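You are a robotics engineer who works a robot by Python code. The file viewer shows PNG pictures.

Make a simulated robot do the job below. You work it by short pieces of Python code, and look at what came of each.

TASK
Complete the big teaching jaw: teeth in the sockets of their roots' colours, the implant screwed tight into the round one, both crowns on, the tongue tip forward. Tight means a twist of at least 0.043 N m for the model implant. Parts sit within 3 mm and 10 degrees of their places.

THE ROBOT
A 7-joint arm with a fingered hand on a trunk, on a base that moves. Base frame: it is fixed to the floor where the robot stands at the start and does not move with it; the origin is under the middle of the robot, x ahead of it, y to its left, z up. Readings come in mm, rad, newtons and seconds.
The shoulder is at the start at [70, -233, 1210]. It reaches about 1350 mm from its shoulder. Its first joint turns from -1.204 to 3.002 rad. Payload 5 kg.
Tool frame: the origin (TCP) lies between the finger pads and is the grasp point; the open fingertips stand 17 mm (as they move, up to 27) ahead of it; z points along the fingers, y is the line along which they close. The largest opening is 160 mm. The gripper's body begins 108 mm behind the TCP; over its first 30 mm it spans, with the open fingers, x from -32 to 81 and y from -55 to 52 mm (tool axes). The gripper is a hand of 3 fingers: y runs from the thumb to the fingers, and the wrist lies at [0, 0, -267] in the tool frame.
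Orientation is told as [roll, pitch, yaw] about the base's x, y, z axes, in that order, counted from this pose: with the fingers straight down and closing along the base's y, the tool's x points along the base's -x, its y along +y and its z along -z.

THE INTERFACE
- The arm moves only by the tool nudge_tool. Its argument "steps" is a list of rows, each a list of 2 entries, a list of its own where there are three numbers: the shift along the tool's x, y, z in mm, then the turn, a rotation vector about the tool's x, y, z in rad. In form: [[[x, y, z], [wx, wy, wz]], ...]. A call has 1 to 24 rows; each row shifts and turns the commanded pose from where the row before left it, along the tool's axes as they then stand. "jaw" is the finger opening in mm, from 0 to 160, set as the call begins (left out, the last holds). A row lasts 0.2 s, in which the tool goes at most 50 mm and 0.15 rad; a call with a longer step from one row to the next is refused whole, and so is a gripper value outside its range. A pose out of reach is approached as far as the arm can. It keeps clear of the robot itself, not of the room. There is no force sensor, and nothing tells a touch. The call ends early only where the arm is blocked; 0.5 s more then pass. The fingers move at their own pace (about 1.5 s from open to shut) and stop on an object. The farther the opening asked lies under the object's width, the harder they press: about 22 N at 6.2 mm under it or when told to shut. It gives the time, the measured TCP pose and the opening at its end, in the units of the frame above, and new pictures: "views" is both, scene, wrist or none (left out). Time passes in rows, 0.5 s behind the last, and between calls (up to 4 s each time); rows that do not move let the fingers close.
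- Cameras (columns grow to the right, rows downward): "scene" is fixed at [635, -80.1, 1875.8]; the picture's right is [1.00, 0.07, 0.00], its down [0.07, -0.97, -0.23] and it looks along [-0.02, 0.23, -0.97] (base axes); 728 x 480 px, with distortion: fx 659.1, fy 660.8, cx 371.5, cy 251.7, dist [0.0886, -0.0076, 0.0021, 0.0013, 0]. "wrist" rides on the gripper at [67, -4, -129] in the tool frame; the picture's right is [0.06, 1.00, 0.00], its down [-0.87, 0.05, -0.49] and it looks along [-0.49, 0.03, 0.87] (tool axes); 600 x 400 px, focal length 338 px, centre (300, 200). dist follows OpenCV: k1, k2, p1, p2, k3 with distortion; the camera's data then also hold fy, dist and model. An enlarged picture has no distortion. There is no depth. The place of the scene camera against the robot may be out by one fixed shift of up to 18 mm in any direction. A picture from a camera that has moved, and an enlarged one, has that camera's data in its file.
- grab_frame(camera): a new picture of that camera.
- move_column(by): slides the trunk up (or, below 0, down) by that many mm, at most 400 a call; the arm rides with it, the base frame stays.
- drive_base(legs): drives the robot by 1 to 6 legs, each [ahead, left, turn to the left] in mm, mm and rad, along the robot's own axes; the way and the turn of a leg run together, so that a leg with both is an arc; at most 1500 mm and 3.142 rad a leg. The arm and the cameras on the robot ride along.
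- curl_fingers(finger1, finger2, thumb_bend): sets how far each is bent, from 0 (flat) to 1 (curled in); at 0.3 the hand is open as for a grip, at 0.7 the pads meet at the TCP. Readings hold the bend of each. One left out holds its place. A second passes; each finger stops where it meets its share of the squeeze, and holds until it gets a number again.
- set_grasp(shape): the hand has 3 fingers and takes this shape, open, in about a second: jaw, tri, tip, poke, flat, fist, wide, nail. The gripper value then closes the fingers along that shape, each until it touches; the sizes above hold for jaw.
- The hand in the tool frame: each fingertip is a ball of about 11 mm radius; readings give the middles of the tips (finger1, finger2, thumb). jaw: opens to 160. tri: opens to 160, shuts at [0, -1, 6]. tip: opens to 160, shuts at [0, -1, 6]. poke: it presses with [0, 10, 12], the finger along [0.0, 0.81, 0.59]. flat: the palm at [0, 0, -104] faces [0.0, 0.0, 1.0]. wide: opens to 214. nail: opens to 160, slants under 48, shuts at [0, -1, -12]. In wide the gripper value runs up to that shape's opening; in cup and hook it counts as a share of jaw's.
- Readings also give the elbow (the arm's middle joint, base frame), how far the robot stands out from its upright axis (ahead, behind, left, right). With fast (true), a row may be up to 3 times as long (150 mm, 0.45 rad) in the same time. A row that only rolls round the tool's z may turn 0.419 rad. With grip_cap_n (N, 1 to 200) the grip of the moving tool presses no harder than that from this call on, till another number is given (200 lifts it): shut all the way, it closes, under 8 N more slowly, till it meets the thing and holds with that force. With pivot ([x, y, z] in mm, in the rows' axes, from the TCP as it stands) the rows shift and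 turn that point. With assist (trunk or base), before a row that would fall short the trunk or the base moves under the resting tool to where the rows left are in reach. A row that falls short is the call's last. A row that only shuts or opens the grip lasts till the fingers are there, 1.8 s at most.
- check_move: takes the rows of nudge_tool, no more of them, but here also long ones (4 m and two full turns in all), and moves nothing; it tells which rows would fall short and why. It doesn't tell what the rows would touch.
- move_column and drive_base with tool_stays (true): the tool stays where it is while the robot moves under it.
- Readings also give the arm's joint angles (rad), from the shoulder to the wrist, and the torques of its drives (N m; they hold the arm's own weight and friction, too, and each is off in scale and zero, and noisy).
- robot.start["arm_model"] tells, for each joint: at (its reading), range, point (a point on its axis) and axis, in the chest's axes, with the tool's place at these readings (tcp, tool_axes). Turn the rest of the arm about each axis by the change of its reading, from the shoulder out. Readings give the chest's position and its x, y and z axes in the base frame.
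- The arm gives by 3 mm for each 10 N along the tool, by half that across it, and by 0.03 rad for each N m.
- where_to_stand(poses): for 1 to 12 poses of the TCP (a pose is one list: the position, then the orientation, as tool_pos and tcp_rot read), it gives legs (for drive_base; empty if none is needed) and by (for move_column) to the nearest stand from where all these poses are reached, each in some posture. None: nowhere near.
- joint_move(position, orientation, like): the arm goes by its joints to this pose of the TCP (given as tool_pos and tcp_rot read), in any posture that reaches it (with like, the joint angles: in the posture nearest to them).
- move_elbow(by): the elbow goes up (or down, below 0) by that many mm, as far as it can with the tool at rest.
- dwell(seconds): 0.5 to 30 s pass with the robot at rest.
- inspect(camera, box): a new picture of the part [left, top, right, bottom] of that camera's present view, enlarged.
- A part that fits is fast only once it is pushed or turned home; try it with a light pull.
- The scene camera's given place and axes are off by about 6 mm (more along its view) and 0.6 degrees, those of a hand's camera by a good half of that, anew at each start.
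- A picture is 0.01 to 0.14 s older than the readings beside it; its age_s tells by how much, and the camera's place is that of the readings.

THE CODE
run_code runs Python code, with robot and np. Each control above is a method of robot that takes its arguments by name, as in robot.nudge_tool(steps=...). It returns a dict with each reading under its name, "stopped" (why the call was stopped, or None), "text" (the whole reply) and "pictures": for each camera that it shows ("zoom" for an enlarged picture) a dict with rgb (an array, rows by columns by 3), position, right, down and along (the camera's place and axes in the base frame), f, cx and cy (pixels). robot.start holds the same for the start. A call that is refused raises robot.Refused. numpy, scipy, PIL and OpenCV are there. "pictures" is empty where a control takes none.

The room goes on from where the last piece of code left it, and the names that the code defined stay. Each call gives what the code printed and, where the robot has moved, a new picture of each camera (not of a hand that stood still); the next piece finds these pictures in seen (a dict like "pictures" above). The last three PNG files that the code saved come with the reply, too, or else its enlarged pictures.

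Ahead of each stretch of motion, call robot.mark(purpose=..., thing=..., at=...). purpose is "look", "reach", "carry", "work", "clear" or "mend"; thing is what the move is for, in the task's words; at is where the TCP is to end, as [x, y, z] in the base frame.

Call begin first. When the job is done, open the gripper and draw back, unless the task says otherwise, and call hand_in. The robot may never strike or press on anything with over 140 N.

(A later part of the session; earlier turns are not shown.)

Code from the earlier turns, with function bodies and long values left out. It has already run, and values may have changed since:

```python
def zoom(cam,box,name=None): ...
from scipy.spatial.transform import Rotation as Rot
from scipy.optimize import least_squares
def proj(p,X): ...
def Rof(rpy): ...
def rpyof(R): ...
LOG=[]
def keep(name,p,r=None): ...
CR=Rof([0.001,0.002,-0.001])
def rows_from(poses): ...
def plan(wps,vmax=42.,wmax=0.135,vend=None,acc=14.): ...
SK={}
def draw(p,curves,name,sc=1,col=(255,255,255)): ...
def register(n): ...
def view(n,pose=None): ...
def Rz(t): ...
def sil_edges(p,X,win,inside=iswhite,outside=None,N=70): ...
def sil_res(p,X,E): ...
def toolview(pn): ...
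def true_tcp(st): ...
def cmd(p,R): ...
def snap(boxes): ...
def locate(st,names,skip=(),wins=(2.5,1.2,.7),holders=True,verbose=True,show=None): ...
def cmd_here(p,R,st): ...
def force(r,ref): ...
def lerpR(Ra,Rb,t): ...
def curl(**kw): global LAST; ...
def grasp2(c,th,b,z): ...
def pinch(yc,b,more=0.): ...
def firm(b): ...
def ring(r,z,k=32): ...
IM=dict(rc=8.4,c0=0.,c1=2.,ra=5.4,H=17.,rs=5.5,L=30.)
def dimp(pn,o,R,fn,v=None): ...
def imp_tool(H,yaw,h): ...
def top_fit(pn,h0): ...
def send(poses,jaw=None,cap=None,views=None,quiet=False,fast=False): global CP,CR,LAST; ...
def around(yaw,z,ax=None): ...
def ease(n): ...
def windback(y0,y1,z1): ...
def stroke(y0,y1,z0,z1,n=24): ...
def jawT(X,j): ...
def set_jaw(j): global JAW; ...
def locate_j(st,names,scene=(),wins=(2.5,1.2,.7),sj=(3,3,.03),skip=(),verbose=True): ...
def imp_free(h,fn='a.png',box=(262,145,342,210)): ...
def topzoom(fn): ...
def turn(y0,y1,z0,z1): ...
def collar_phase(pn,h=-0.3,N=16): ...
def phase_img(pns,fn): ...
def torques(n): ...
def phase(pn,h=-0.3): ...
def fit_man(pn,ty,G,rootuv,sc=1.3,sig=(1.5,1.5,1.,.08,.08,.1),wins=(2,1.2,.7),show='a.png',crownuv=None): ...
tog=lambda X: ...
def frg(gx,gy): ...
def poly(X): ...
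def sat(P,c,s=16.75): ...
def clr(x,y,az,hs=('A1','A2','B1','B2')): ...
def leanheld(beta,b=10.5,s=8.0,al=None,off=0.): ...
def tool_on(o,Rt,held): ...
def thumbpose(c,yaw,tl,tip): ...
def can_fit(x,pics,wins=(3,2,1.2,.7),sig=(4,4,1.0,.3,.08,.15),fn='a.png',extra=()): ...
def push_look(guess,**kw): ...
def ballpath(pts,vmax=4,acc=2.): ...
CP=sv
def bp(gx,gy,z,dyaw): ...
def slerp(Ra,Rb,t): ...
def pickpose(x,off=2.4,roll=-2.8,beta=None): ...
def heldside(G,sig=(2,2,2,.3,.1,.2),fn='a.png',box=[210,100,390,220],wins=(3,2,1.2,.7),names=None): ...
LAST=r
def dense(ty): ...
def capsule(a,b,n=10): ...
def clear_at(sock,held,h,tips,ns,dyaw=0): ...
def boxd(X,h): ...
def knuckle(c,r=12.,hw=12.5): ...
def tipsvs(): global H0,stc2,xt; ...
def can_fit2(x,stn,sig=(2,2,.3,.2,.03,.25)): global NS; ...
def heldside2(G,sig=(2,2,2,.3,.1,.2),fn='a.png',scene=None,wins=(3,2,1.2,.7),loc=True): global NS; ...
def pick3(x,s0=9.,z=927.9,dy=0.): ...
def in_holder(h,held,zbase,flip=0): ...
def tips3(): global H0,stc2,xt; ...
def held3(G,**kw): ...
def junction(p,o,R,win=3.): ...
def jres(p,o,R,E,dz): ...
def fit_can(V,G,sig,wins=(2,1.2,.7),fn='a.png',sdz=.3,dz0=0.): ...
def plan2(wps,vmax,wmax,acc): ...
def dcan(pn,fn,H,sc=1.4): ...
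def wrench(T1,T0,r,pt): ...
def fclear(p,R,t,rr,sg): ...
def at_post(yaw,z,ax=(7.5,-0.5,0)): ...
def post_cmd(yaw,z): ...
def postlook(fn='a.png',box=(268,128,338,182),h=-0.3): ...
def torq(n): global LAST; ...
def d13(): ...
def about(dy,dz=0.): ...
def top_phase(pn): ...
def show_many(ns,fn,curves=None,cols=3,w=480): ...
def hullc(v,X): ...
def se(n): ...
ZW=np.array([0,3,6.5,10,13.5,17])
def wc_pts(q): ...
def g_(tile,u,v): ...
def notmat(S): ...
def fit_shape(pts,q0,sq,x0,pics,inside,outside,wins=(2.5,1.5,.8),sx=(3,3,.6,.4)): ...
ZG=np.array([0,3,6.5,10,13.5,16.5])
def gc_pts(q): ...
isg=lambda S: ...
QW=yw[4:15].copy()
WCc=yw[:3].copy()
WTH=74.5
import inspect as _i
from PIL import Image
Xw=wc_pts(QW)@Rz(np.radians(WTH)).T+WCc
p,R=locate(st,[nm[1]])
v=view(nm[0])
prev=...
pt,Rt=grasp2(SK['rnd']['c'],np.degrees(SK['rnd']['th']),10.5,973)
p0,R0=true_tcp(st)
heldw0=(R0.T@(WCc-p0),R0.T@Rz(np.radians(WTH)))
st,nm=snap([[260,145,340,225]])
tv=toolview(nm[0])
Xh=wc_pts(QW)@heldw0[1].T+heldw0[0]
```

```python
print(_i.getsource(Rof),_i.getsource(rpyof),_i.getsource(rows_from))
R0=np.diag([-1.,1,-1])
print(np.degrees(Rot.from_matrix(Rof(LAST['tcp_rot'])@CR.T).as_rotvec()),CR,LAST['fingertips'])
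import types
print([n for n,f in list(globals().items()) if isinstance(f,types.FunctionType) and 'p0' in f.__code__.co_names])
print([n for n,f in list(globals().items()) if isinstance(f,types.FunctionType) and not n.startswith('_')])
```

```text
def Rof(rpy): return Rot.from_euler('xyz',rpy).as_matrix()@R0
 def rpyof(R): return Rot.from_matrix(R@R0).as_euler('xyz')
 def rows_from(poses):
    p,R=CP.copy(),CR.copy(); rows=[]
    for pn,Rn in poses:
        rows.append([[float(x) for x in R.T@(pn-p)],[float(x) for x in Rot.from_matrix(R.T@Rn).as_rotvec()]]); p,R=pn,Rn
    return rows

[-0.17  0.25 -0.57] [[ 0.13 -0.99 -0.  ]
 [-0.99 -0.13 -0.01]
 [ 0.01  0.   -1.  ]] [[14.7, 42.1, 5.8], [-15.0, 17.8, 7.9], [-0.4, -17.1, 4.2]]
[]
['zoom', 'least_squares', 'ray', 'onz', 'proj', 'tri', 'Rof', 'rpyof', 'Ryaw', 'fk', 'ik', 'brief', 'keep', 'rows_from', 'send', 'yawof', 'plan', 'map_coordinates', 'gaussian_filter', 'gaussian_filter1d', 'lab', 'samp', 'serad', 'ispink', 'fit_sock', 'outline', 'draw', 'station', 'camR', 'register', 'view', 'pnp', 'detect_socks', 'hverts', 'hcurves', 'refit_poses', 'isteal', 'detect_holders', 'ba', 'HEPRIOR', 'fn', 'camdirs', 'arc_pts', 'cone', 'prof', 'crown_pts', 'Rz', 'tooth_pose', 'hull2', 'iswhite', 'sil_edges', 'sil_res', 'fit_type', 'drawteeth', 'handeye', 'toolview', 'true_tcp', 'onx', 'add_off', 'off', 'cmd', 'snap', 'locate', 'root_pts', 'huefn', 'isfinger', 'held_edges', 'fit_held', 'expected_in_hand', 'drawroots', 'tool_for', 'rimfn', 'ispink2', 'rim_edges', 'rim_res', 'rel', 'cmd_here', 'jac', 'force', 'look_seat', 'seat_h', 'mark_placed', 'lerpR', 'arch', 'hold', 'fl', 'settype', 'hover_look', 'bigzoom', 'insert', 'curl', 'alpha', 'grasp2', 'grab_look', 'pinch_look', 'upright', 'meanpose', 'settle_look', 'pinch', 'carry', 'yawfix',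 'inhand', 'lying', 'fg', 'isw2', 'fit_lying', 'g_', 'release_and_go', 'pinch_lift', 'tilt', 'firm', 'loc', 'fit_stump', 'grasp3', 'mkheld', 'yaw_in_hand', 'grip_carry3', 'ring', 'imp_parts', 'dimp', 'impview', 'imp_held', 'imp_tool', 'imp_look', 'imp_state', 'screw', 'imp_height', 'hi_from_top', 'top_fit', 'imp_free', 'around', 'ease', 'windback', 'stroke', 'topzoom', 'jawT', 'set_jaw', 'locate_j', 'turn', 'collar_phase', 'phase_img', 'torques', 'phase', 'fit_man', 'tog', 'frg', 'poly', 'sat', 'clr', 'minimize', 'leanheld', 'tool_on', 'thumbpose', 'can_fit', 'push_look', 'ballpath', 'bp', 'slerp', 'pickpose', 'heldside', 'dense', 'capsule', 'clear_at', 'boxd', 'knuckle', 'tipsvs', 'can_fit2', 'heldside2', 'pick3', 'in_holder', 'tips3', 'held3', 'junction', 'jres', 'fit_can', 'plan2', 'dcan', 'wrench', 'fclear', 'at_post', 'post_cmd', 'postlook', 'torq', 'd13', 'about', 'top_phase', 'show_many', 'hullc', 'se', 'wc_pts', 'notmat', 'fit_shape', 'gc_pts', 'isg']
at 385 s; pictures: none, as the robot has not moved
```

```python
def teal(S): return (S[...,1]<-9)
def fit_wc(pn,held,wins=(3.5,2,1,.6),fn='a.png',tips=None,outside=None):
    tv=toolview(pn); f=np.array(tips if tips is not None else LAST['fingertips']); X0=wc_pts(QW); c0=np.array([0,0,12.5])
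    def pose(x):
        R=Rot.from_rotvec(x[3:]).as_matrix()@held[1]; return held[0]+held[1]@c0+x[:3]-R@c0,R
    x=np.zeros(6); th_uv=proj(tv,f[2])[0]; rad=tv['f']*12.5/((f[2]-tv['position'])@tv['along'])
    for win in wins:
        o,R=pose(x); E,mp=sil_edges(tv,X0@R.T+o,win,inside=lambda S:(np.hypot(S[...,1],S[...,2])<14)&(S[...,0]>58),outside=outside or (lambda S:teal(S)|(S[...,0]<48)),N=120)
        E=E[np.linalg.norm(E-th_uv,axis=1)>rad*1.15]
        def res(x):
            o,R=pose(x); r=sil_res(tv,X0@R.T+o,E)*mp/.12
            q=(f[1:]-o)@R; d=np.hypot(q[:,0],q[:,1]); q0=(f[1:]-held[0])@held[1]
            return np.r_[np.sign(r)*np.sqrt(2*np.log1p(r*r)),(d[0]-d[1])/1.0,(d.mean()-np.linalg.norm(f[1]-f[2])/2)/.5,x[:2]/3,x[2]/1.5,x[3:5]/.15,x[5]/.06]
        s=least_squares(res,x,x_scale=[1,1,1,.05,.05,.05]); x=s.x
    o,R=pose(x); X=X0@R.T+o; cov=np.linalg.inv(s.jac.T@s.jac)
    print('base',o,'axis',R[:,2],'tilt',np.degrees(np.arccos(-R[2,2])).round(1),'n',len(E),'cost',round(s.cost,1),'sd',np.sqrt(np.diag(cov))[:3],np.degrees(np.sqrt(np.diag(cov))[3:]),'\n tips in crown',((f[1:]-o)@R).round(1).tolist())
    draw(tv,[hullc(tv,X),np.r_[X[-48:],X[-48:-47]]]+[np.array([o+R@[0,0,17.]])],fn,1.2,col=(255,0,0))
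    return o,R
heldw=fit_wc(nm[0],(heldw0[0]+[0,2,0],heldw0[1]))
```

```text
base [-6.98 -0.39 18.17] axis [-0.04  0.1  -0.99] tilt 6.3 n 85 cost 19.0 sd [0.22 0.04 0.35] [0.24 0.53 1.17] 
 tips in crown [[-0.7, 18.6, 12.4], [1.5, -19.3, 11.9]]
at 385 s; pictures: a.png
```

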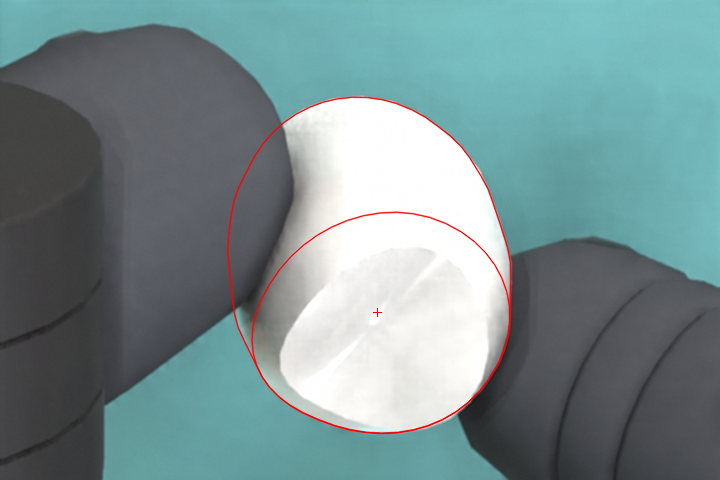

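```python
def wc_tool(h,held=None,d=(0,0)):
    s=SK['rnd']; return tool_on(np.r_[s['c'][:2]+np.array(d),954.6+h],Rz(s['th']),held or heldw)
pt,Rt=wc_tool(21); print(pt,np.degrees(rpyof(Rt)),SK['rnd']['c'])
tc=cmd(pt,Rt)
w=[(CP+[-4,8,26],lerpR(CR,tc[1],0.03)),(CP*0.75+tc[0]*0.25+[0,0,44],lerpR(CR,tc[1],0.27)),(np.r_[(CP*0.14+tc[0]*0.86)[:2],tc[0][2]+22],lerpR(CR,tc[1],0.9)),(tc[0]+[0,0,9],tc[1]),tc]
P=plan(w,vmax=34,acc=8,wmax=0.12); print(len(P),[q[0].round().tolist() for q in P])
print(robot.check_move(steps=rows_from(P))['text'][:400])
```

```text
[764.61 201.86 993.41] [  5.89  -2.38 175.67] [756.79 200.98 952.85]
17 [[903.0, -89.0, 963.0], [902.0, -86.0, 975.0], [896.0, -76.0, 991.0], [887.0, -57.0, 1001.0], [877.0, -34.0, 1008.0], [866.0, -11.0, 1011.0], [855.0, 12.0, 1011.0], [844.0, 34.0, 1012.0], [833.0, 56.0, 1012.0], [822.0, 79.0, 1013.0], [811.0, 103.0, 1013.0], [799.0, 128.0, 1013.0], [786.0, 155.0, 1013.0], [774.0, 180.0, 1011.0], [766.0, 197.0, 1006.0], [763.0, 202.0, 996.0], [763.0, 202.0, 991.0]]
every row is in reach
fingertips at the last pose, as now bent (base frame): [[776.0, 158.0, 990.0], [747.0, 184.0, 988.0], [765.0, 218.0, 986.0]]
at 385 s; pictures: scene, wrist
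```

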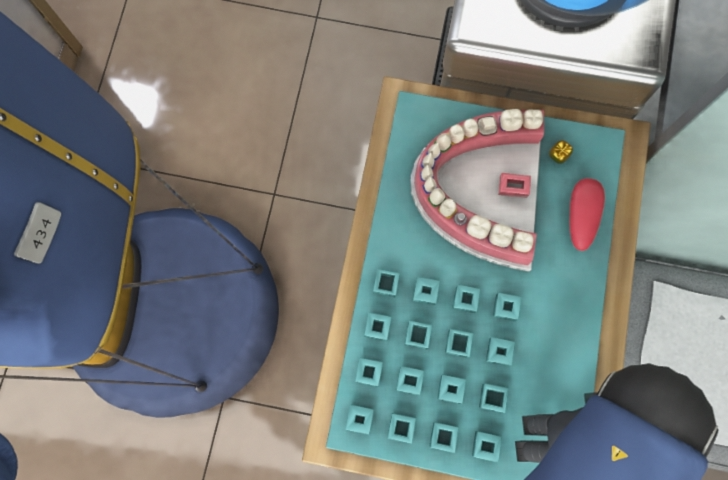

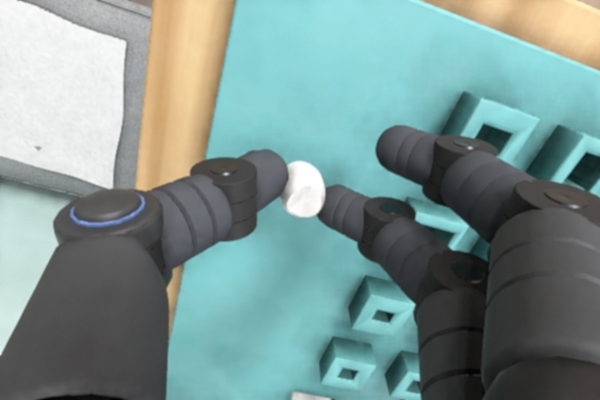

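```python
r=send(P); firm(10.5)
st,nm=snap([[260,145,340,225],[170,0,430,150],[150,200,450,400],[0,0,250,170],[380,0,600,170],[240,110,380,230]])
p,R=locate_j(st,nm[1:5],sj=(1,1,.01),skip=['rnd'])
Image.fromarray(view(nm[5])['rgb']).save('b.png')
dimp(nm[5],SK['rnd']['c']+[0,0,-0.3],np.eye(3),'c.png')
heldw1=fit_wc(nm[0],heldw,wins=(2,1,.6),outside=lambda S:(np.hypot(S[...,1],S[...,2])>16)|(S[...,0]<48))
```

```text
t 388.7 n 17 cmd [763.32 202.17 991.27] err [ 2.28 -0.87  1.63] rot err [-0.03  0.15 -0.45] w 45.5 stop None
tip distance 38.0 over width 17.0
W173 rims [] hold 57 teeth 5 med 0.21 
  jaw [26.52 -2.49] 4.32 change [-0.15  0.89] 0.07 TCP [764.91 201.4  992.86] true-cmd [ 1.59 -0.77  1.59]
base [-6.85 -0.53 17.85] axis [-0.04  0.12 -0.99] tilt 7.2 n 37 cost 16.2 sd [0.4  0.07 0.63] [0.57 1.13 2.05] 
 tips in crown [[-0.5, 18.6, 12.4], [1.6, -19.3, 11.3]]
at 389 s; pictures: scene, wrist, b.png, c.png, a.png
```

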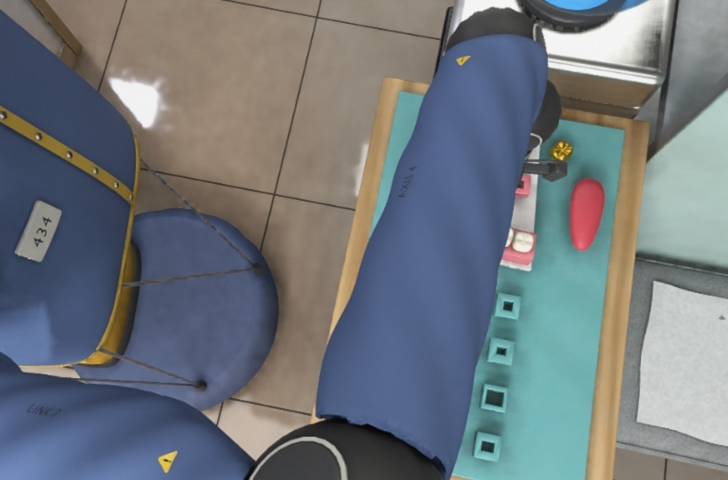

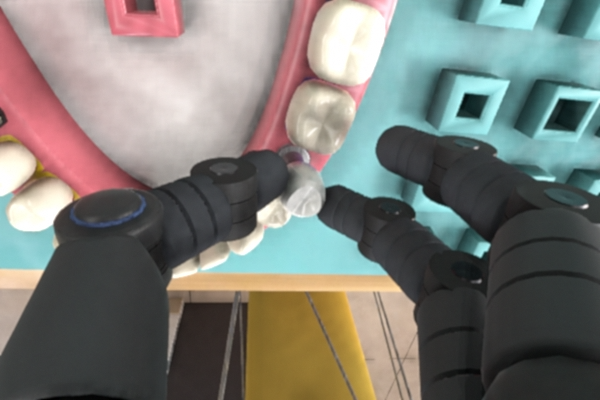

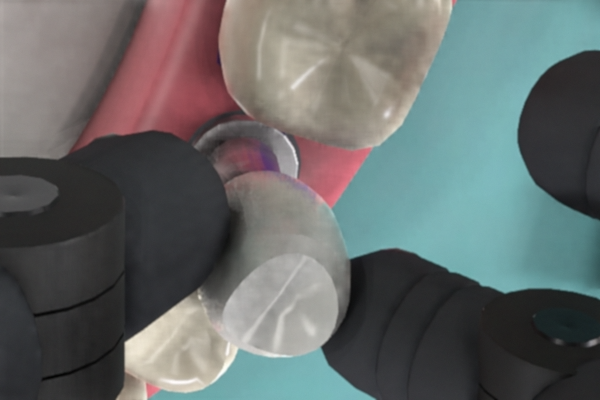

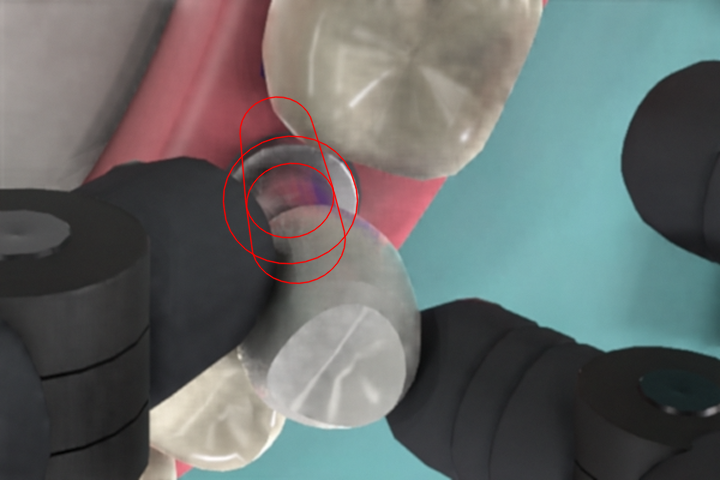

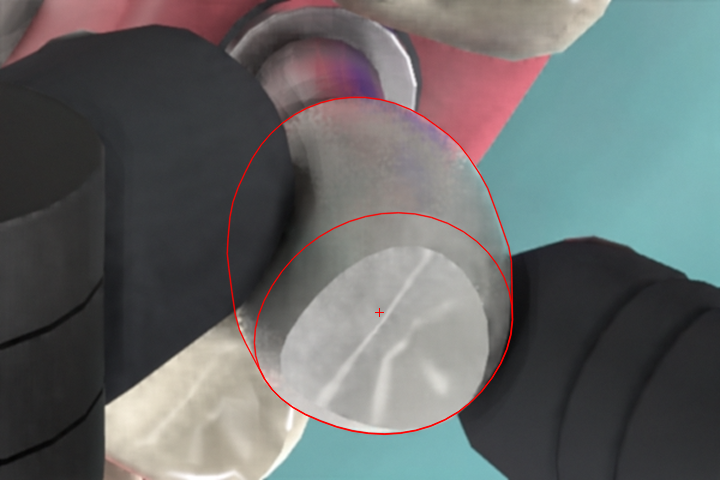

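```python
keep(st+'g',zoom('wrist',[268,138,322,174])); register(st+'g'); v=view(st+'g')
c=SK['rnd']['c']
draw(v,[ring(9,0)+c+[0,0,1.75],ring(9,0)+c,ring(6,0)+c+[0,0,1.75],ring(6,0)+c+[0,0,13.75]],'a.png',1.6,col=(255,255,0))
Image.fromarray(v['rgb']).resize((960,640),Image.BICUBIC).save('b.png')
def wc_rel(held,st):
    p,R=true_tcp(st); o=p+R@held[0]; Rt=R@held[1]; s=SK['rnd']; Q=Rz(s['th'])
    print('base vs post (along,across,up)',Q.T@(o-np.r_[s['c'][:2],954.6]),'rot',np.degrees(Rot.from_matrix(Q.T@Rt).as_rotvec()),'tips z',[(p+R@np.array(t))[2].round(1) for t in LAST['fingertips']])
wc_rel(heldw,st); wc_rel(heldw1,st); print(LAST['fingertips'])
```

```text
base vs post (along,across,up) [-0.96  0.93 20.45] rot [-0.08 -0.08 -0.02] tips z [np.float64(990.7), np.float64(987.4), np.float64(987.0)]
base vs post (along,across,up) [-1.01  0.72 20.75] rot [-0.91 -0.43  0.15] tips z [np.float64(990.7), np.float64(987.4), np.float64(987.0)]
[[14.7, 42.1, 5.8], [-15.0, 17.8, 7.9], [-0.4, -17.1, 4.2]]
at 389 s; pictures: a.png, b.png
```

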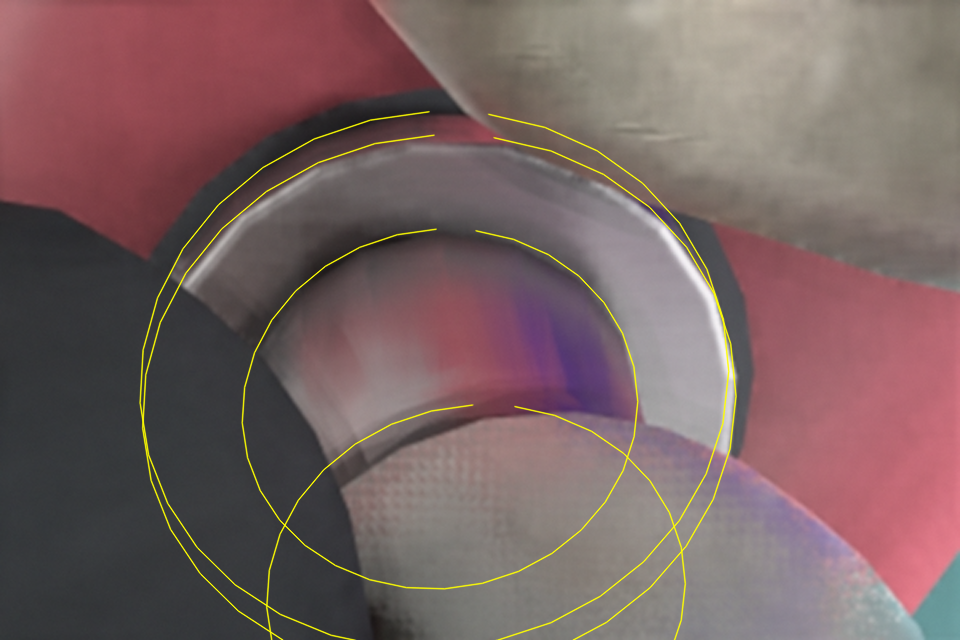

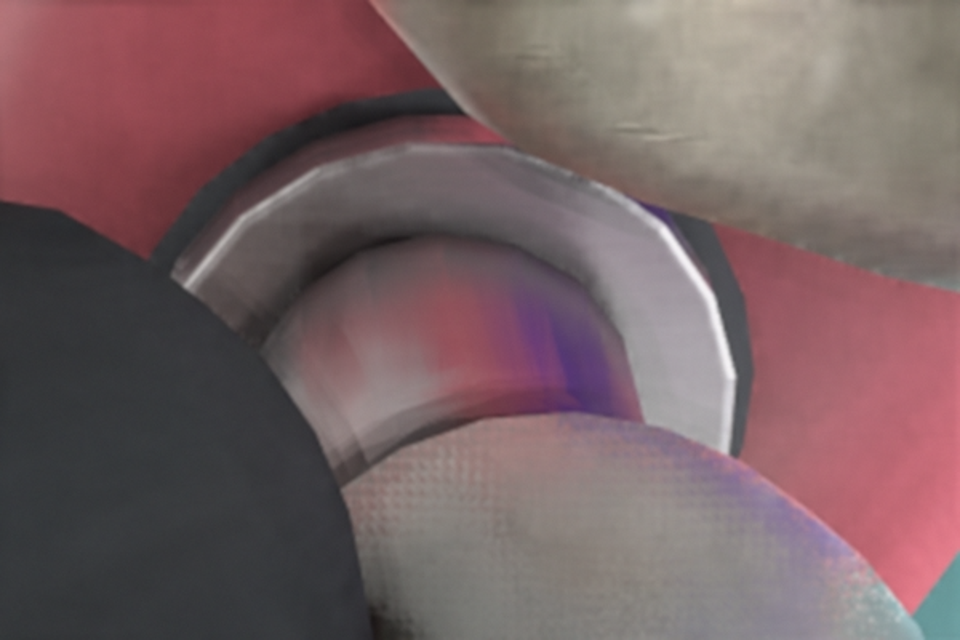

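```python
tc=cmd_here(*wc_tool(13.8),st)
r=send(plan([(np.r_[tc[0][:2],CP[2]-2],tc[1]),tc],vmax=4,acc=3)); ref=r
def wlook(fn='a.png'):
    st,nm=snap([[260,145,340,225],[170,0,430,150],[150,200,450,400],[0,0,250,170],[380,0,600,170]])
    locate_j(st,nm[1:5],sj=(.5,.5,.005),skip=['rnd']); v=view(nm[0]); p,R=true_tcp(st); c=SK['rnd']['c']
    X=(wc_pts(QW)@heldw[1].T+heldw[0])@R.T+p
    draw(v,[hullc(v,X),ring(9,0)+c+[0,0,1.75]],fn,1.3,col=(255,255,0)); wc_rel(heldw,st); return st,nm
st,nm=wlook()
```

```text
t 389.9 n 4 cmd [762.95 203.49 984.63] err [ 1.25 -0.79  0.97] rot err [ 0.19  0.17 -0.48] w 45.5 stop None
W174 rims [] hold 48 teeth 6 med 0.2 
  jaw [26.67 -2.41] 4.32 change [0.15 0.08] 0.0 TCP [764.02 203.22 986.47] true-cmd [ 1.08 -0.27  1.85]
base vs post (along,across,up) [ 0.82 -0.06 14.06] rot [-0.08 -0.05 -0.11] tips z [np.float64(984.3), np.float64(981.0), np.float64(980.6)]
at 390 s; pictures: scene, wrist, a.png
```

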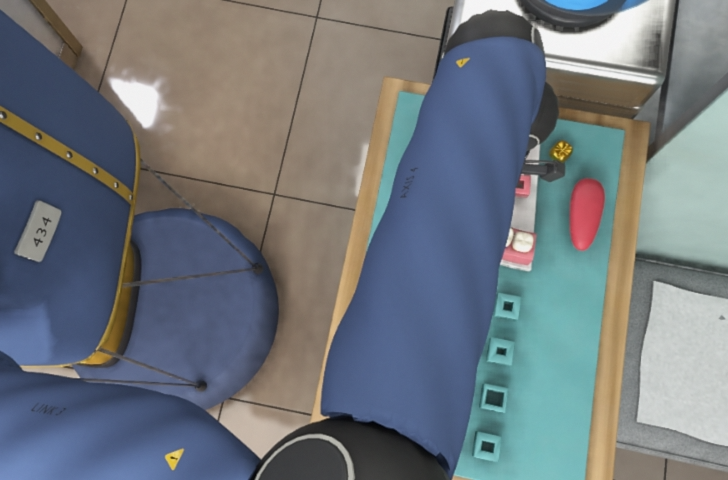

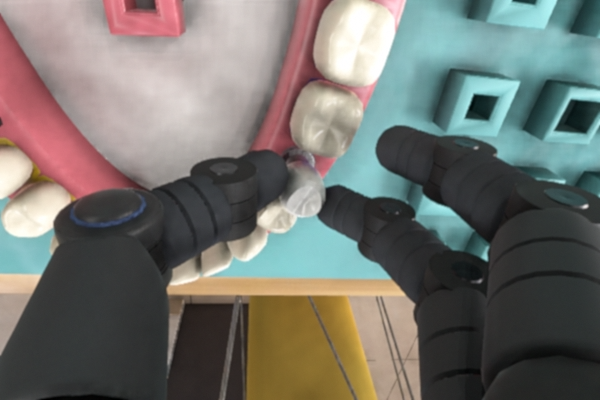

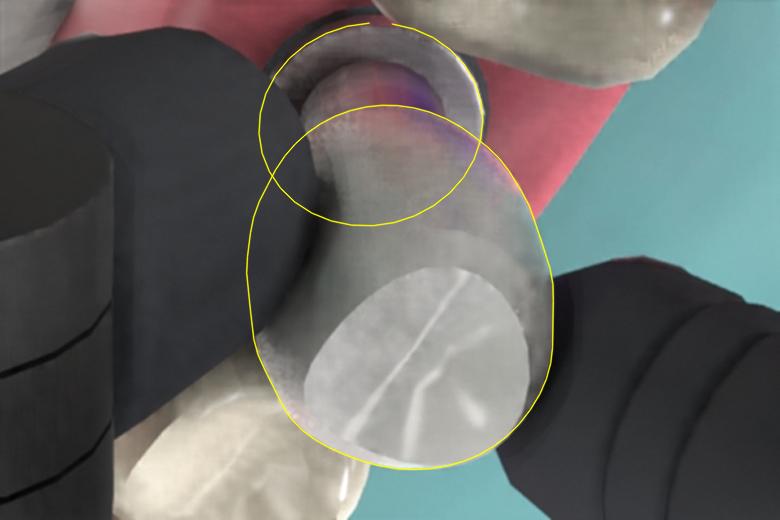

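```python
tc=cmd_here(*wc_tool(7),st); mid=np.r_[tc[0][:2],CP[2]-0.8]
r=send([(mid,tc[1])]+[(mid+(tc[0]-mid)*k,tc[1]) for k in(.25,.6,1)]); print('force',force(r,ref),r['fingertips'])
st,nm=wlook()
```

```text
t 391.0 n 4 cmd [763.62 203.07 977.57] err [-0.42 -1.77  0.93] rot err [ 0.23  0.12 -0.64] w 45.5 stop None
force [ 0.33  0.14 -0.12] [[14.7, 42.1, 5.8], [-15.0, 17.8, 7.9], [-0.4, -17.1, 4.2]]
W175 rims [] hold 38 teeth 7 med 0.2 
  jaw [26.66 -2.58] 4.35 change [-0.01 -0.17] 0.03 TCP [764.91 202.74 979.69] true-cmd [ 1.29 -0.33  2.12]
base vs post (along,across,up) [-0.04 -0.25  7.29] rot [-0.1  -0.16 -0.16] tips z [np.float64(977.5), np.float64(974.3), np.float64(973.8)]
at 391 s; pictures: scene, wrist, a.png
```

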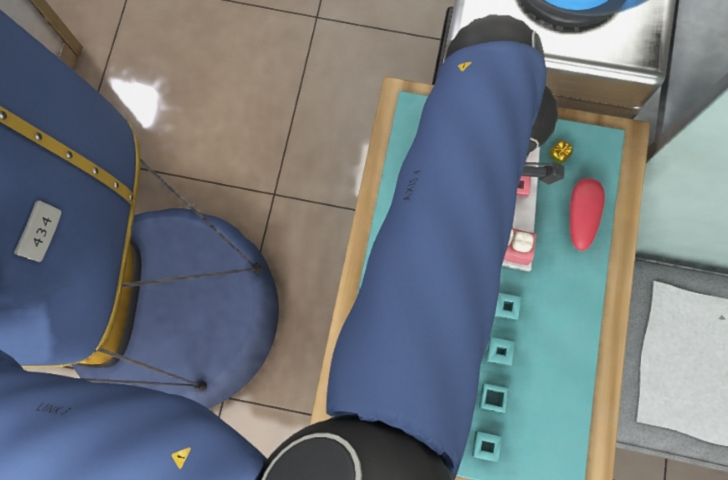

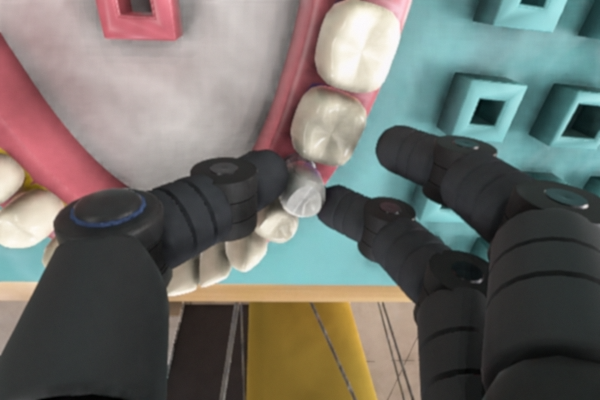

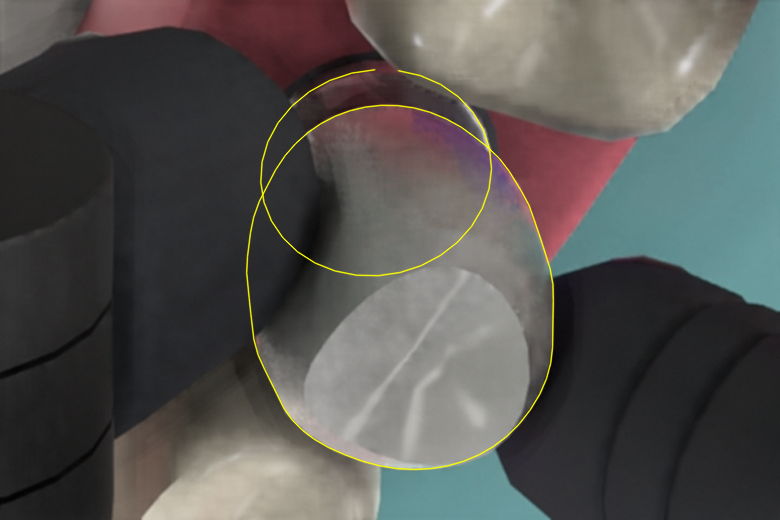

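```python
ref=r
robot.mark(purpose='work',thing='white crown',at=[float(x) for x in wc_tool(0)[0]])
r=send([(CP+[0,0,-d],CR) for d in(2.5,5,6.8,7.8)]); print('force',force(r,ref),r['fingertips'])
st,nm=wlook()
```

```text
t 392.0 n 4 cmd [763.62 203.07 969.77] err [-0.02 -0.77  2.73] rot err [ 0.23  0.12 -0.64] w 45.6 stop None
force [-0.22  0.49  3.85] [[14.7, 42.1, 5.8], [-15.0, 17.8, 7.9], [0.1, -16.5, 4.8]]
W176 rims [] hold 34 teeth 6 med 0.16 
  jaw [26.69 -2.26] 4.34 change [0.03 0.32] -0.0 TCP [764.4  203.02 973.11] true-cmd [ 0.77 -0.05  3.34]
base vs post (along,across,up) [0.36 0.07 0.69] rot [-0.06 -0.03 -0.11] tips z [np.float64(971.0), np.float64(967.7), np.float64(966.7)]
at 392 s; pictures: scene, wrist, a.png
```

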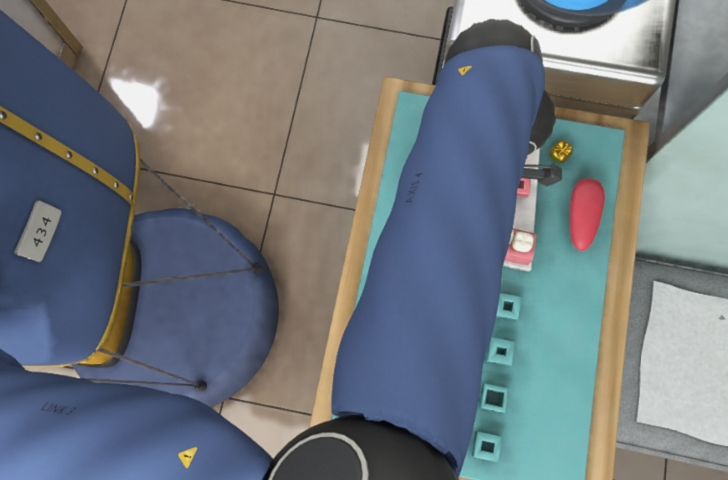

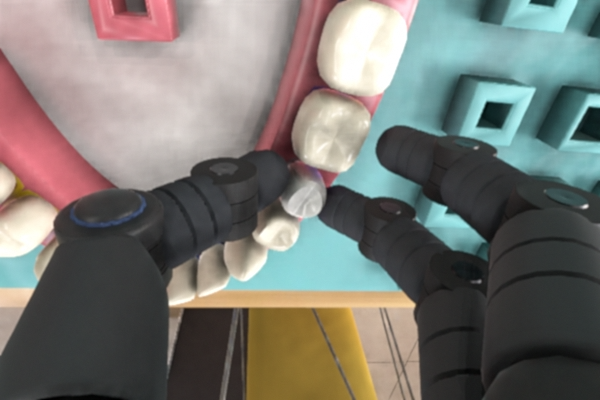

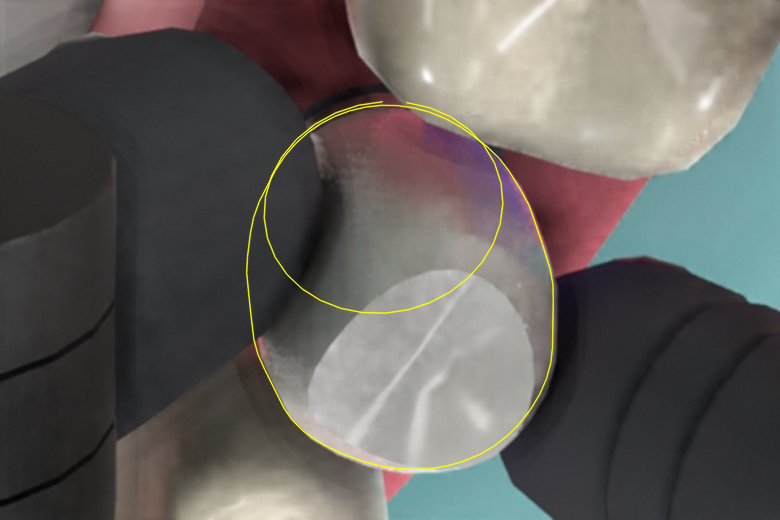

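```python
z_touch=CP[2]+1.2
r=send([(CP+[0,0,-d],CR) for d in(1.3,2.6)]); print('force',force(r,ref),r['fingertips'])
st,nm=wlook()
```

```text
t 392.8 n 2 cmd [763.62 203.07 967.17] err [-0.02 -0.27  3.83] rot err [ 0.23  0.12 -0.64] w 46.3 stop None
force [-0.28 -2.01  9.06] [[14.7, 42.1, 5.8], [-15.0, 17.8, 7.9], [-0.2, -16.3, 4.1]]
W177 rims [] hold 32 teeth 7 med 0.17 
  jaw [26.6 -2.4] 4.3 change [-0.09 -0.14] -0.05 TCP [764.78 202.96 972.19] true-cmd [ 1.16 -0.11  5.02]
base vs post (along,across,up) [-0.06 -0.26 -0.23] rot [-0.13 -0.05 -0.11] tips z [np.float64(970.0), np.float64(966.7), np.float64(966.5)]
at 393 s; pictures: scene, wrist, a.png
```

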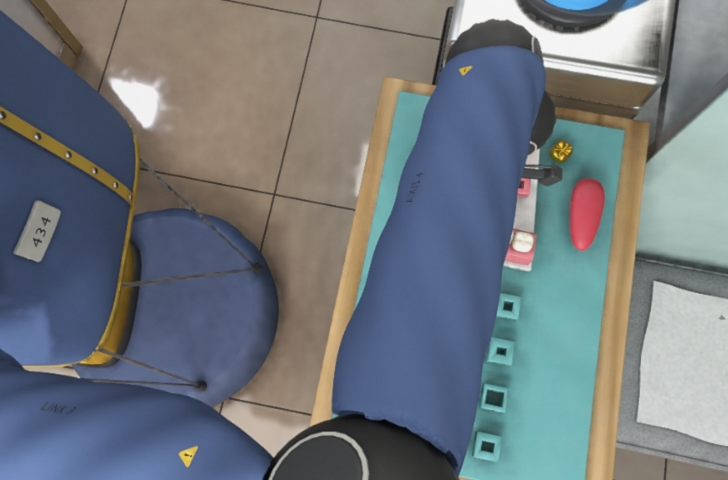

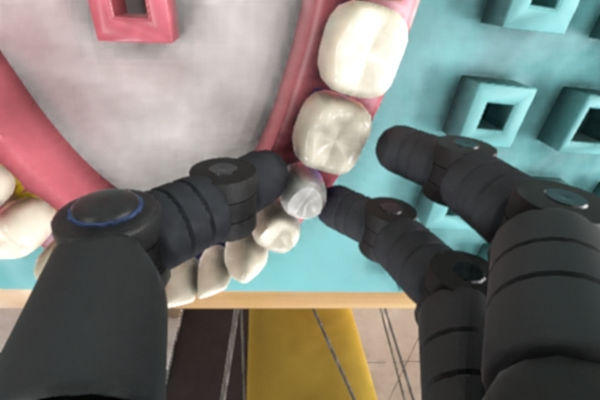

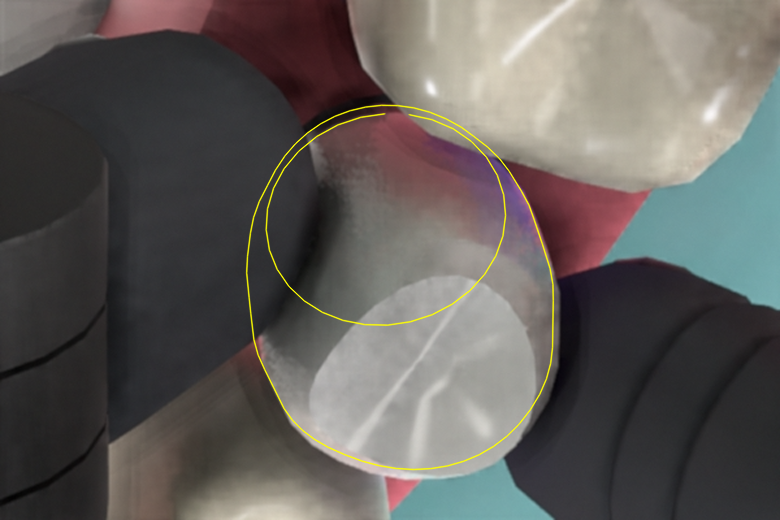

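```python
stp=st
r=send([(CP+[0,0,d],CR) for d in(2.5,5,6.8)]); print('force',force(r,ref),r['fingertips'])
st,nm=wlook()
```

```text
t 393.9 n 3 cmd [763.62 203.07 973.97] err [ 0.58 -0.47 -0.67] rot err [-0.23  0.15 -0.11] w 45.5 stop None
force [-1.52 -1.65 -1.62] [[14.7, 42.1, 5.8], [-15.0, 17.8, 7.9], [-0.2, -16.3, 4.1]]
W178 rims [] hold 35 teeth 7 med 0.18 
  jaw [26.61 -2.41] 4.33 change [ 0.01 -0.02] 0.03 TCP [764.59 202.9  974.2 ] true-cmd [ 0.97 -0.17  0.23]
base vs post (along,across,up) [0.05 0.09 1.81] rot [0.35 0.04 0.41] tips z [np.float64(972.4), np.float64(968.9), np.float64(968.4)]
at 394 s; pictures: scene, wrist, a.png
```

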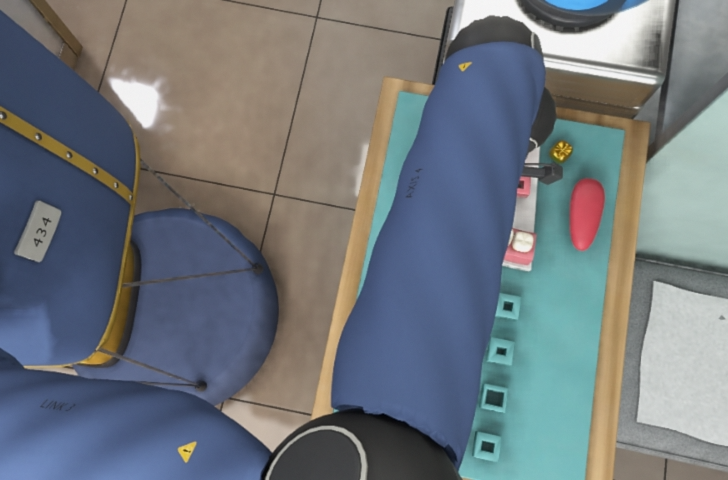

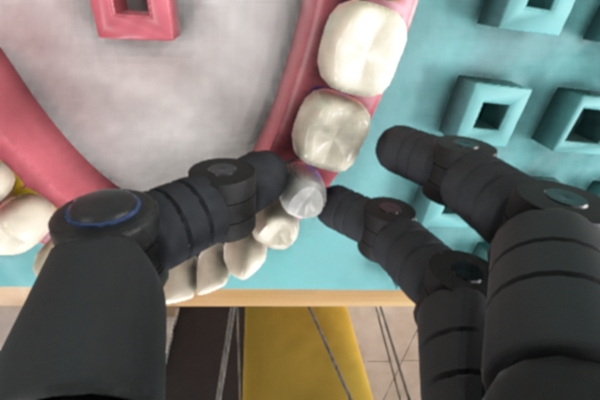

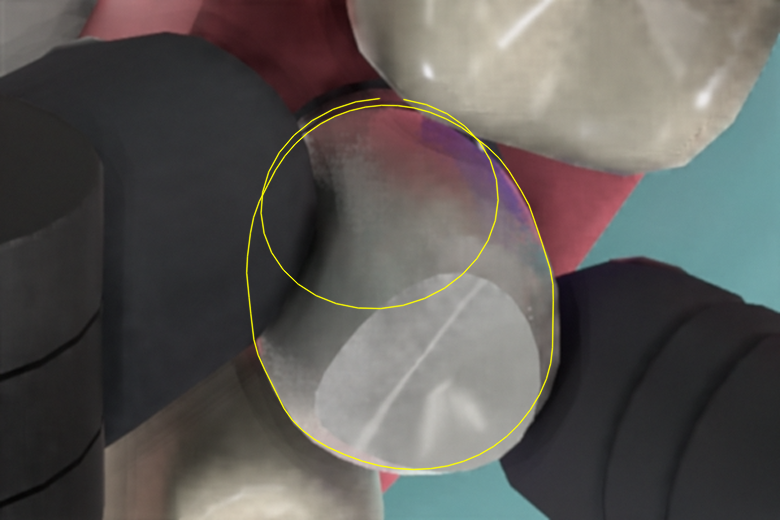

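```python
for i in range(1,len(LOG)):
    a,b=LOG[i-1],LOG[i]; d=b['cp']-a['cp']
    if np.linalg.norm(d[:2])<2.5 and 0.5<abs(d[2])<40 and np.linalg.norm(Rot.from_matrix(a['cr'].T@b['cr']).as_rotvec())<0.03:
        ea=np.array(a['r']['tool_pos'])-a['cp']; eb=np.array(b['r']['tool_pos'])-b['cp']
        print(i,b['r']['t'],b['cp'].round(),'dz',d[2].round(1),'errz',ea[2].round(1),eb[2].round(1),'F',force(b['r'],a['r']).round(1))
```

```text
6 17.9 [835. 356. 983.] dz -24.0 errz -0.2 2.8 F [0.9 0.6 0.9]
7 19.1 [836. 357. 966.] dz -17.0 errz 2.8 3.8 F [-1.8 -0.4  3.6]
8 19.8 [836. 357. 963.] dz -3.0 errz 3.8 6.5 F [-0.1 -0.5  5.7]
9 20.9 [836. 357. 971.] dz 7.5 errz 6.5 0.3 F [  1.2   0.8 -11.1]
10 21.8 [836. 357. 973.] dz 2.0 errz 0.3 1.6 F [-0.8  0.2  0.7]
12 25.2 [ 836.  357. 1007.] dz 34.0 errz 1.7 2.6 F [ 0.1 -0.1 -0.3]
14 27.9 [835. 356. 965.] dz -10.5 errz 0.8 6.3 F [-1.  -0.6 11.6]
15 29.2 [835. 356. 973.] dz 7.6 errz 6.3 0.8 F [  1.9   0.8 -11.4]
16 29.7 [835. 356. 974.] dz 0.8 errz 0.8 2.7 F [-0.2 -0.  -0.6]
17 30.3 [835. 356. 972.] dz -1.6 errz 2.7 1.2 F [-0.7 -0.4  1.5]
28 51.6 [640. -34. 973.] dz 17.0 errz 1.5 0.9 F [-0.8 -0.1 -0.2]
43 81.8 [632. -99. 949.] dz -1.5 errz 3.2 1.9 F [ 0.5 -0.3  0.3]
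45 84.1 [632. -99. 961.] dz 12.0 errz 2.3 1.5 F [-2.4  0.4 -1.7]
46 87.2 [632. -99. 974.] dz 13.0 errz 1.5 2.0 F [-0.4 -0.6  1.5]
48 92.3 [691. 298. 971.] dz -31.3 errz 1.3 0.2 F [ 1.3  0.7 -1.2]
52 98.0 [718.  89. 967.] dz 16.0 errz 1.0 1.8 F [-1.1  0.   0.7]
54 102.4 [680. 284. 968.] dz -34.1 errz 1.3 2.2 F [ 0.3 -1.   5.8]
58 109.0 [759. -49. 967.] dz 16.0 errz 0.1 1.7 F [ 1.1 -0.  -0.1]
63 118.8 [818. -49. 942.] dz -1.5 errz 2.0 1.8 F [ 0.3 -0.1 -0.9]
65 121.6 [818. -49. 958.] dz 16.0 errz 2.3 0.4 F [ 0.8 -0.1 -0.3]
67 126.5 [771. 350. 970.] dz -25.6 errz 1.6 1.1 F [-0.5  0.5  0.7]
71 137.0 [811. 170. 969.] dz -39.2 errz 1.2 2.6 F [-0.2 -0.3  1.7]
75 143.7 [ 810. -123.  967.] dz 16.0 errz -0.8 -0.1 F [ 1.5 -0.3 -0.4]
77 149.3 [700. 315. 970.] dz -30.8 errz -1.4 2.1 F [0.2 0.5 2.5]
81 157.2 [836.  89. 945.] dz 1.4 errz -0.5 0.7 F [0.3 0.4 1.1]
83 159.7 [836.  89. 960.] dz 15.0 errz 0.5 0.7 F [ 2.2 -0.7 -0.4]
84 160.5 [836.  89. 954.] dz -6.0 errz 0.7 3.8 F [ 3.1 -0.4  7.2]
87 164.1 [836.  89. 969.] dz 15.0 errz 0.8 -0.3 F [ 0.4  0.3 -0.3]
90 169.2 [726. 214. 985.] dz -6.5 errz 0.2 1.1 F [ 0.5  0.2 -0.7]
91 170.1 [726. 214. 980.] dz -5.0 errz 1.1 0.9 F [-0.4  0.   1. ]
92 171.0 [726. 215. 975.] dz -5.0 errz 0.9 1.3 F [ 1.   0.  -1.7]
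93 171.8 [726. 214. 970.] dz -5.0 errz 1.3 3.0 F [-1.  -0.1  3.9]
99 188.2 [726. 214. 970.] dz -1.0 errz 1.1 2.2 F [-0.1  0.7  0.2]
104 201.0 [725. 215. 968.] dz -0.6 errz 1.4 3.7 F [-2.  -1.1  3.7]
107 208.1 [ 719.  201. 1001.] dz 34.0 errz 3.4 1.1 F [-2.   0.3 -3.4]
110 213.5 [759. 209. 970.] dz -6.0 errz 2.0 0.9 F [-0.3 -0.1  0.4]
125 249.0 [814. 178. 969.] dz -1.0 errz 3.0 1.9 F [-0.6  0.2  0.1]
132 264.3 [777.  82. 969.] dz 16.0 errz 2.3 2.5 F [ 0.7 -0.3 -2.1]
134 269.0 [747. 217. 972.] dz -36.0 errz 1.6 1.6 F [-0.3  0.8  1. ]
137 274.1 [828.  10. 949.] dz -0.6 errz 2.7 4.7 F [-0.   0.4 -0.2]
139 276.3 [828.  10. 965.] dz 16.0 errz 4.6 2.6 F [-1.1  0.4  1.1]
141 281.0 [714. 240. 969.] dz -33.4 errz 1.6 2.3 F [ 1.4  0.5 -0.7]
151 302.9 [905.  32. 929.] dz 1.2 errz 4.6 2.9 F [ 1.9  0.5 -3.9]
154 306.1 [903.  32. 945.] dz 16.0 errz 3.3 2.1 F [ 0.  -1.2 -2.6]
161 324.8 [901.  90. 925.] dz -2.2 errz 4.1 5.9 F [1.7 0.6 5.7]
164 328.5 [901.  90. 927.] dz 2.2 errz 10.4 4.5 F [-6.6 -2.5 -5.3]
166 331.2 [901.  90. 938.] dz 11.0 errz 3.0 1.3 F [ 0.8 -0.6 -5.6]
168 334.8 [901.  97. 924.] dz -1.2 errz 1.8 2.2 F [0.1 0.1 0.7]
170 337.4 [901.  97. 938.] dz 14.0 errz 2.7 0.1 F [-1.   0.1 -2.6]
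173 348.6 [ 807. -122.  953.] dz -21.7 errz 1.6 1.7 F [-0.4 -0.9  0.8]
177 354.9 [ 810. -120.  949.] dz -1.6 errz 2.3 2.3 F [-0.8  0.3 -0.8]
179 357.3 [ 810. -120.  965.] dz 16.0 errz 2.3 1.7 F [ 1.3 -0.1  0.2]
181 362.4 [728. 228. 970.] dz -31.2 errz 0.7 0.5 F [0.6 0.6 0.9]
185 367.9 [751. 207. 970.] dz -25.5 errz 1.4 1.0 F [-0.6 -0.4  0.3]
191 382.6 [903. -90. 926.] dz -25.0 errz -0.0 0.6 F [ 0.1 -0.1 -0.2]
193 385.0 [903. -90. 958.] dz 32.0 errz 0.9 0.9 F [-0.7  0.2 -0.5]
195 389.9 [763. 203. 985.] dz -6.6 errz 1.6 1.0 F [0.4 0.  0.8]
196 391.0 [764. 203. 978.] dz -7.1 errz 1.0 0.9 F [ 0.3  0.1 -0.1]
197 392.0 [764. 203. 970.] dz -7.8 errz 0.9 2.7 F [-0.2  0.5  3.9]
198 392.8 [764. 203. 967.] dz -2.6 errz 2.7 3.8 F [-0.1 -2.5  5.2]
199 393.9 [764. 203. 974.] dz 6.8 errz 3.8 -0.7 F [ -1.2   0.3 -10.7]
at 394 s; pictures: none, as the robot has not moved
```

```python
r=send([(CP+[0,0,-d],CR) for d in(2.2,4,5)]); print('force',force(r,ref),r['fingertips'])
curl(finger2=0.63,thumb_bend=0.645)
st,nm=wlook()
```

```text
t 395.0 n 3 cmd [763.62 203.07 968.97] err [-0.32 -0.97  4.03] rot err [-0.06  0.14 -0.11] w 48.3 stop None
force [-0.96 -3.79  3.49] [[14.7, 42.1, 5.8], [-15.5, 17.6, 5.7], [-0.4, -19.6, 4.7]]
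t 396.1 bend [0.54, 0.63, 0.63] tips [[14.7, 42.1, 5.8], [-15.1, 25.0, 5.3], [0.3, -24.7, 4.9]] w 53.4 None
W179 rims [] hold 34 teeth 7 med 0.23 
  jaw [26.55 -2.38] 4.39 change [-0.06  0.03] 0.07 TCP [764.55 203.3  970.61] true-cmd [0.93 0.23 1.64]
base vs post (along,across,up) [ 0.29 -0.26 -1.79] rot [0.28 0.07 0.33] tips z [np.float64(968.7), np.float64(968.7), np.float64(963.1)]
at 396 s; pictures: scene, wrist, a.png
```

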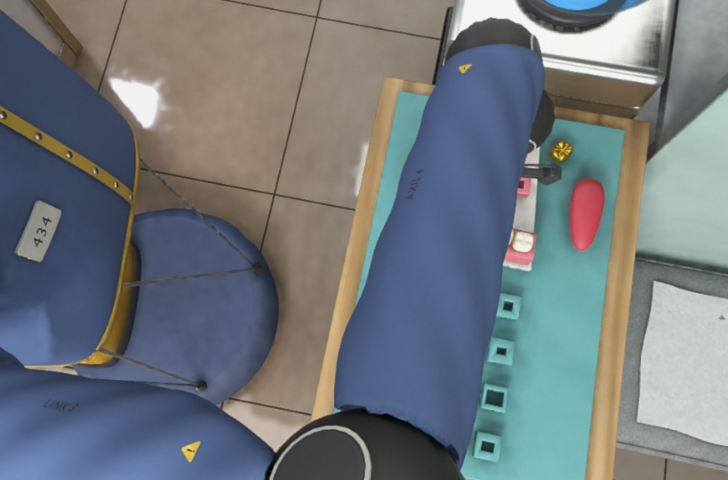

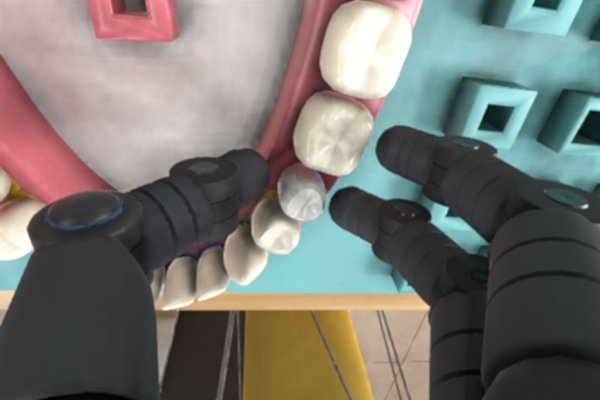

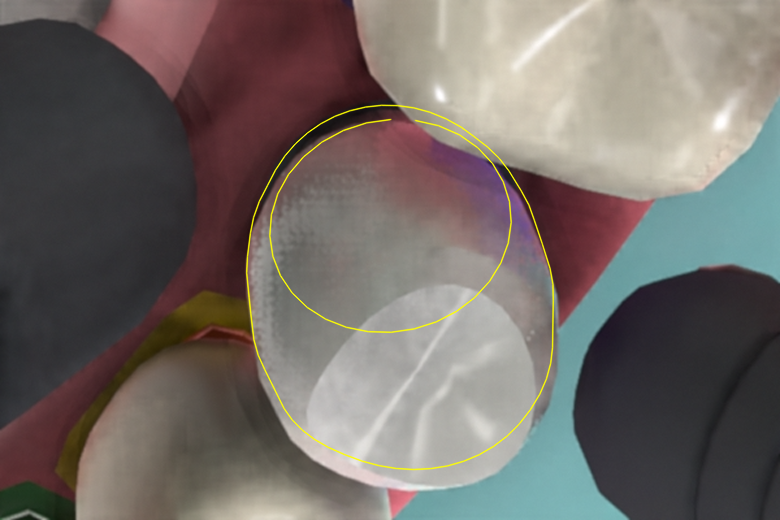

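```python
st_rel=st; ctop=np.r_[SK['rnd']['c'][:2],978.3]
Rp=true_tcp(st)[1]; thumb0=np.array([0,-12,5.])
def thumb_at(X,R): return X-R@thumb0,R
robot.mark(purpose='work',thing='white crown',at=[float(x) for x in thumb_at(ctop+[0,0,12],Rp)[0]])
r=send(plan([(CP+[0,0,31],CR)],vmax=16,acc=9))
tc=cmd_here(*thumb_at(ctop+[0,0,13.4+3],Rp),st)
print(tc[0]-CP)
r=send([(CP+(tc[0]-CP)*k,CR) for k in(.15,.5,.85,1)],jaw=0); ref=r; print(r['fingertips'])
st,nm=snap([[240,130,360,230],[170,0,430,150],[150,200,450,400],[0,0,250,170],[380,0,600,170]])
p,R=locate_j(st,nm[1:5],sj=(.5,.5,.005),skip=['rnd']); Image.fromarray(view(nm[0])['rgb']).save('a.png')
print([(p+R@np.array(t)-ctop).round(1) for t in LAST['fingertips']])
```

```text
t 397.4 n 4 cmd [763.62 203.07 999.97] err [ 1.08 -1.27  0.83] rot err [-0.17  0.14 -0.11] w 53.1 stop None
[ -8.21 -12.79  -0.65]
t 398.6 n 4 cmd [755.41 190.28 999.32] err [ 2.19 -0.08  2.48] rot err [-0.17  0.14 -0.11] w 5.4 stop None
[[15.1, 27.7, 5.6], [-15.1, 10.3, 7.1], [0.4, -9.3, 5.3]]
W180 rims [] hold 46 teeth 2 med 0.24 
  jaw [26.44 -2.69] 4.57 change [-0.11 -0.31] 0.18 TCP [ 756.49  190.57 1001.38] true-cmd [1.08 0.3  2.06]
[array([ 12.7, -40.4,  19.8]), array([-16.4, -21.3,  17.8]), array([ 0.4, -2.7, 16.8])]
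at 399 s; pictures: scene, wrist, a.png
```

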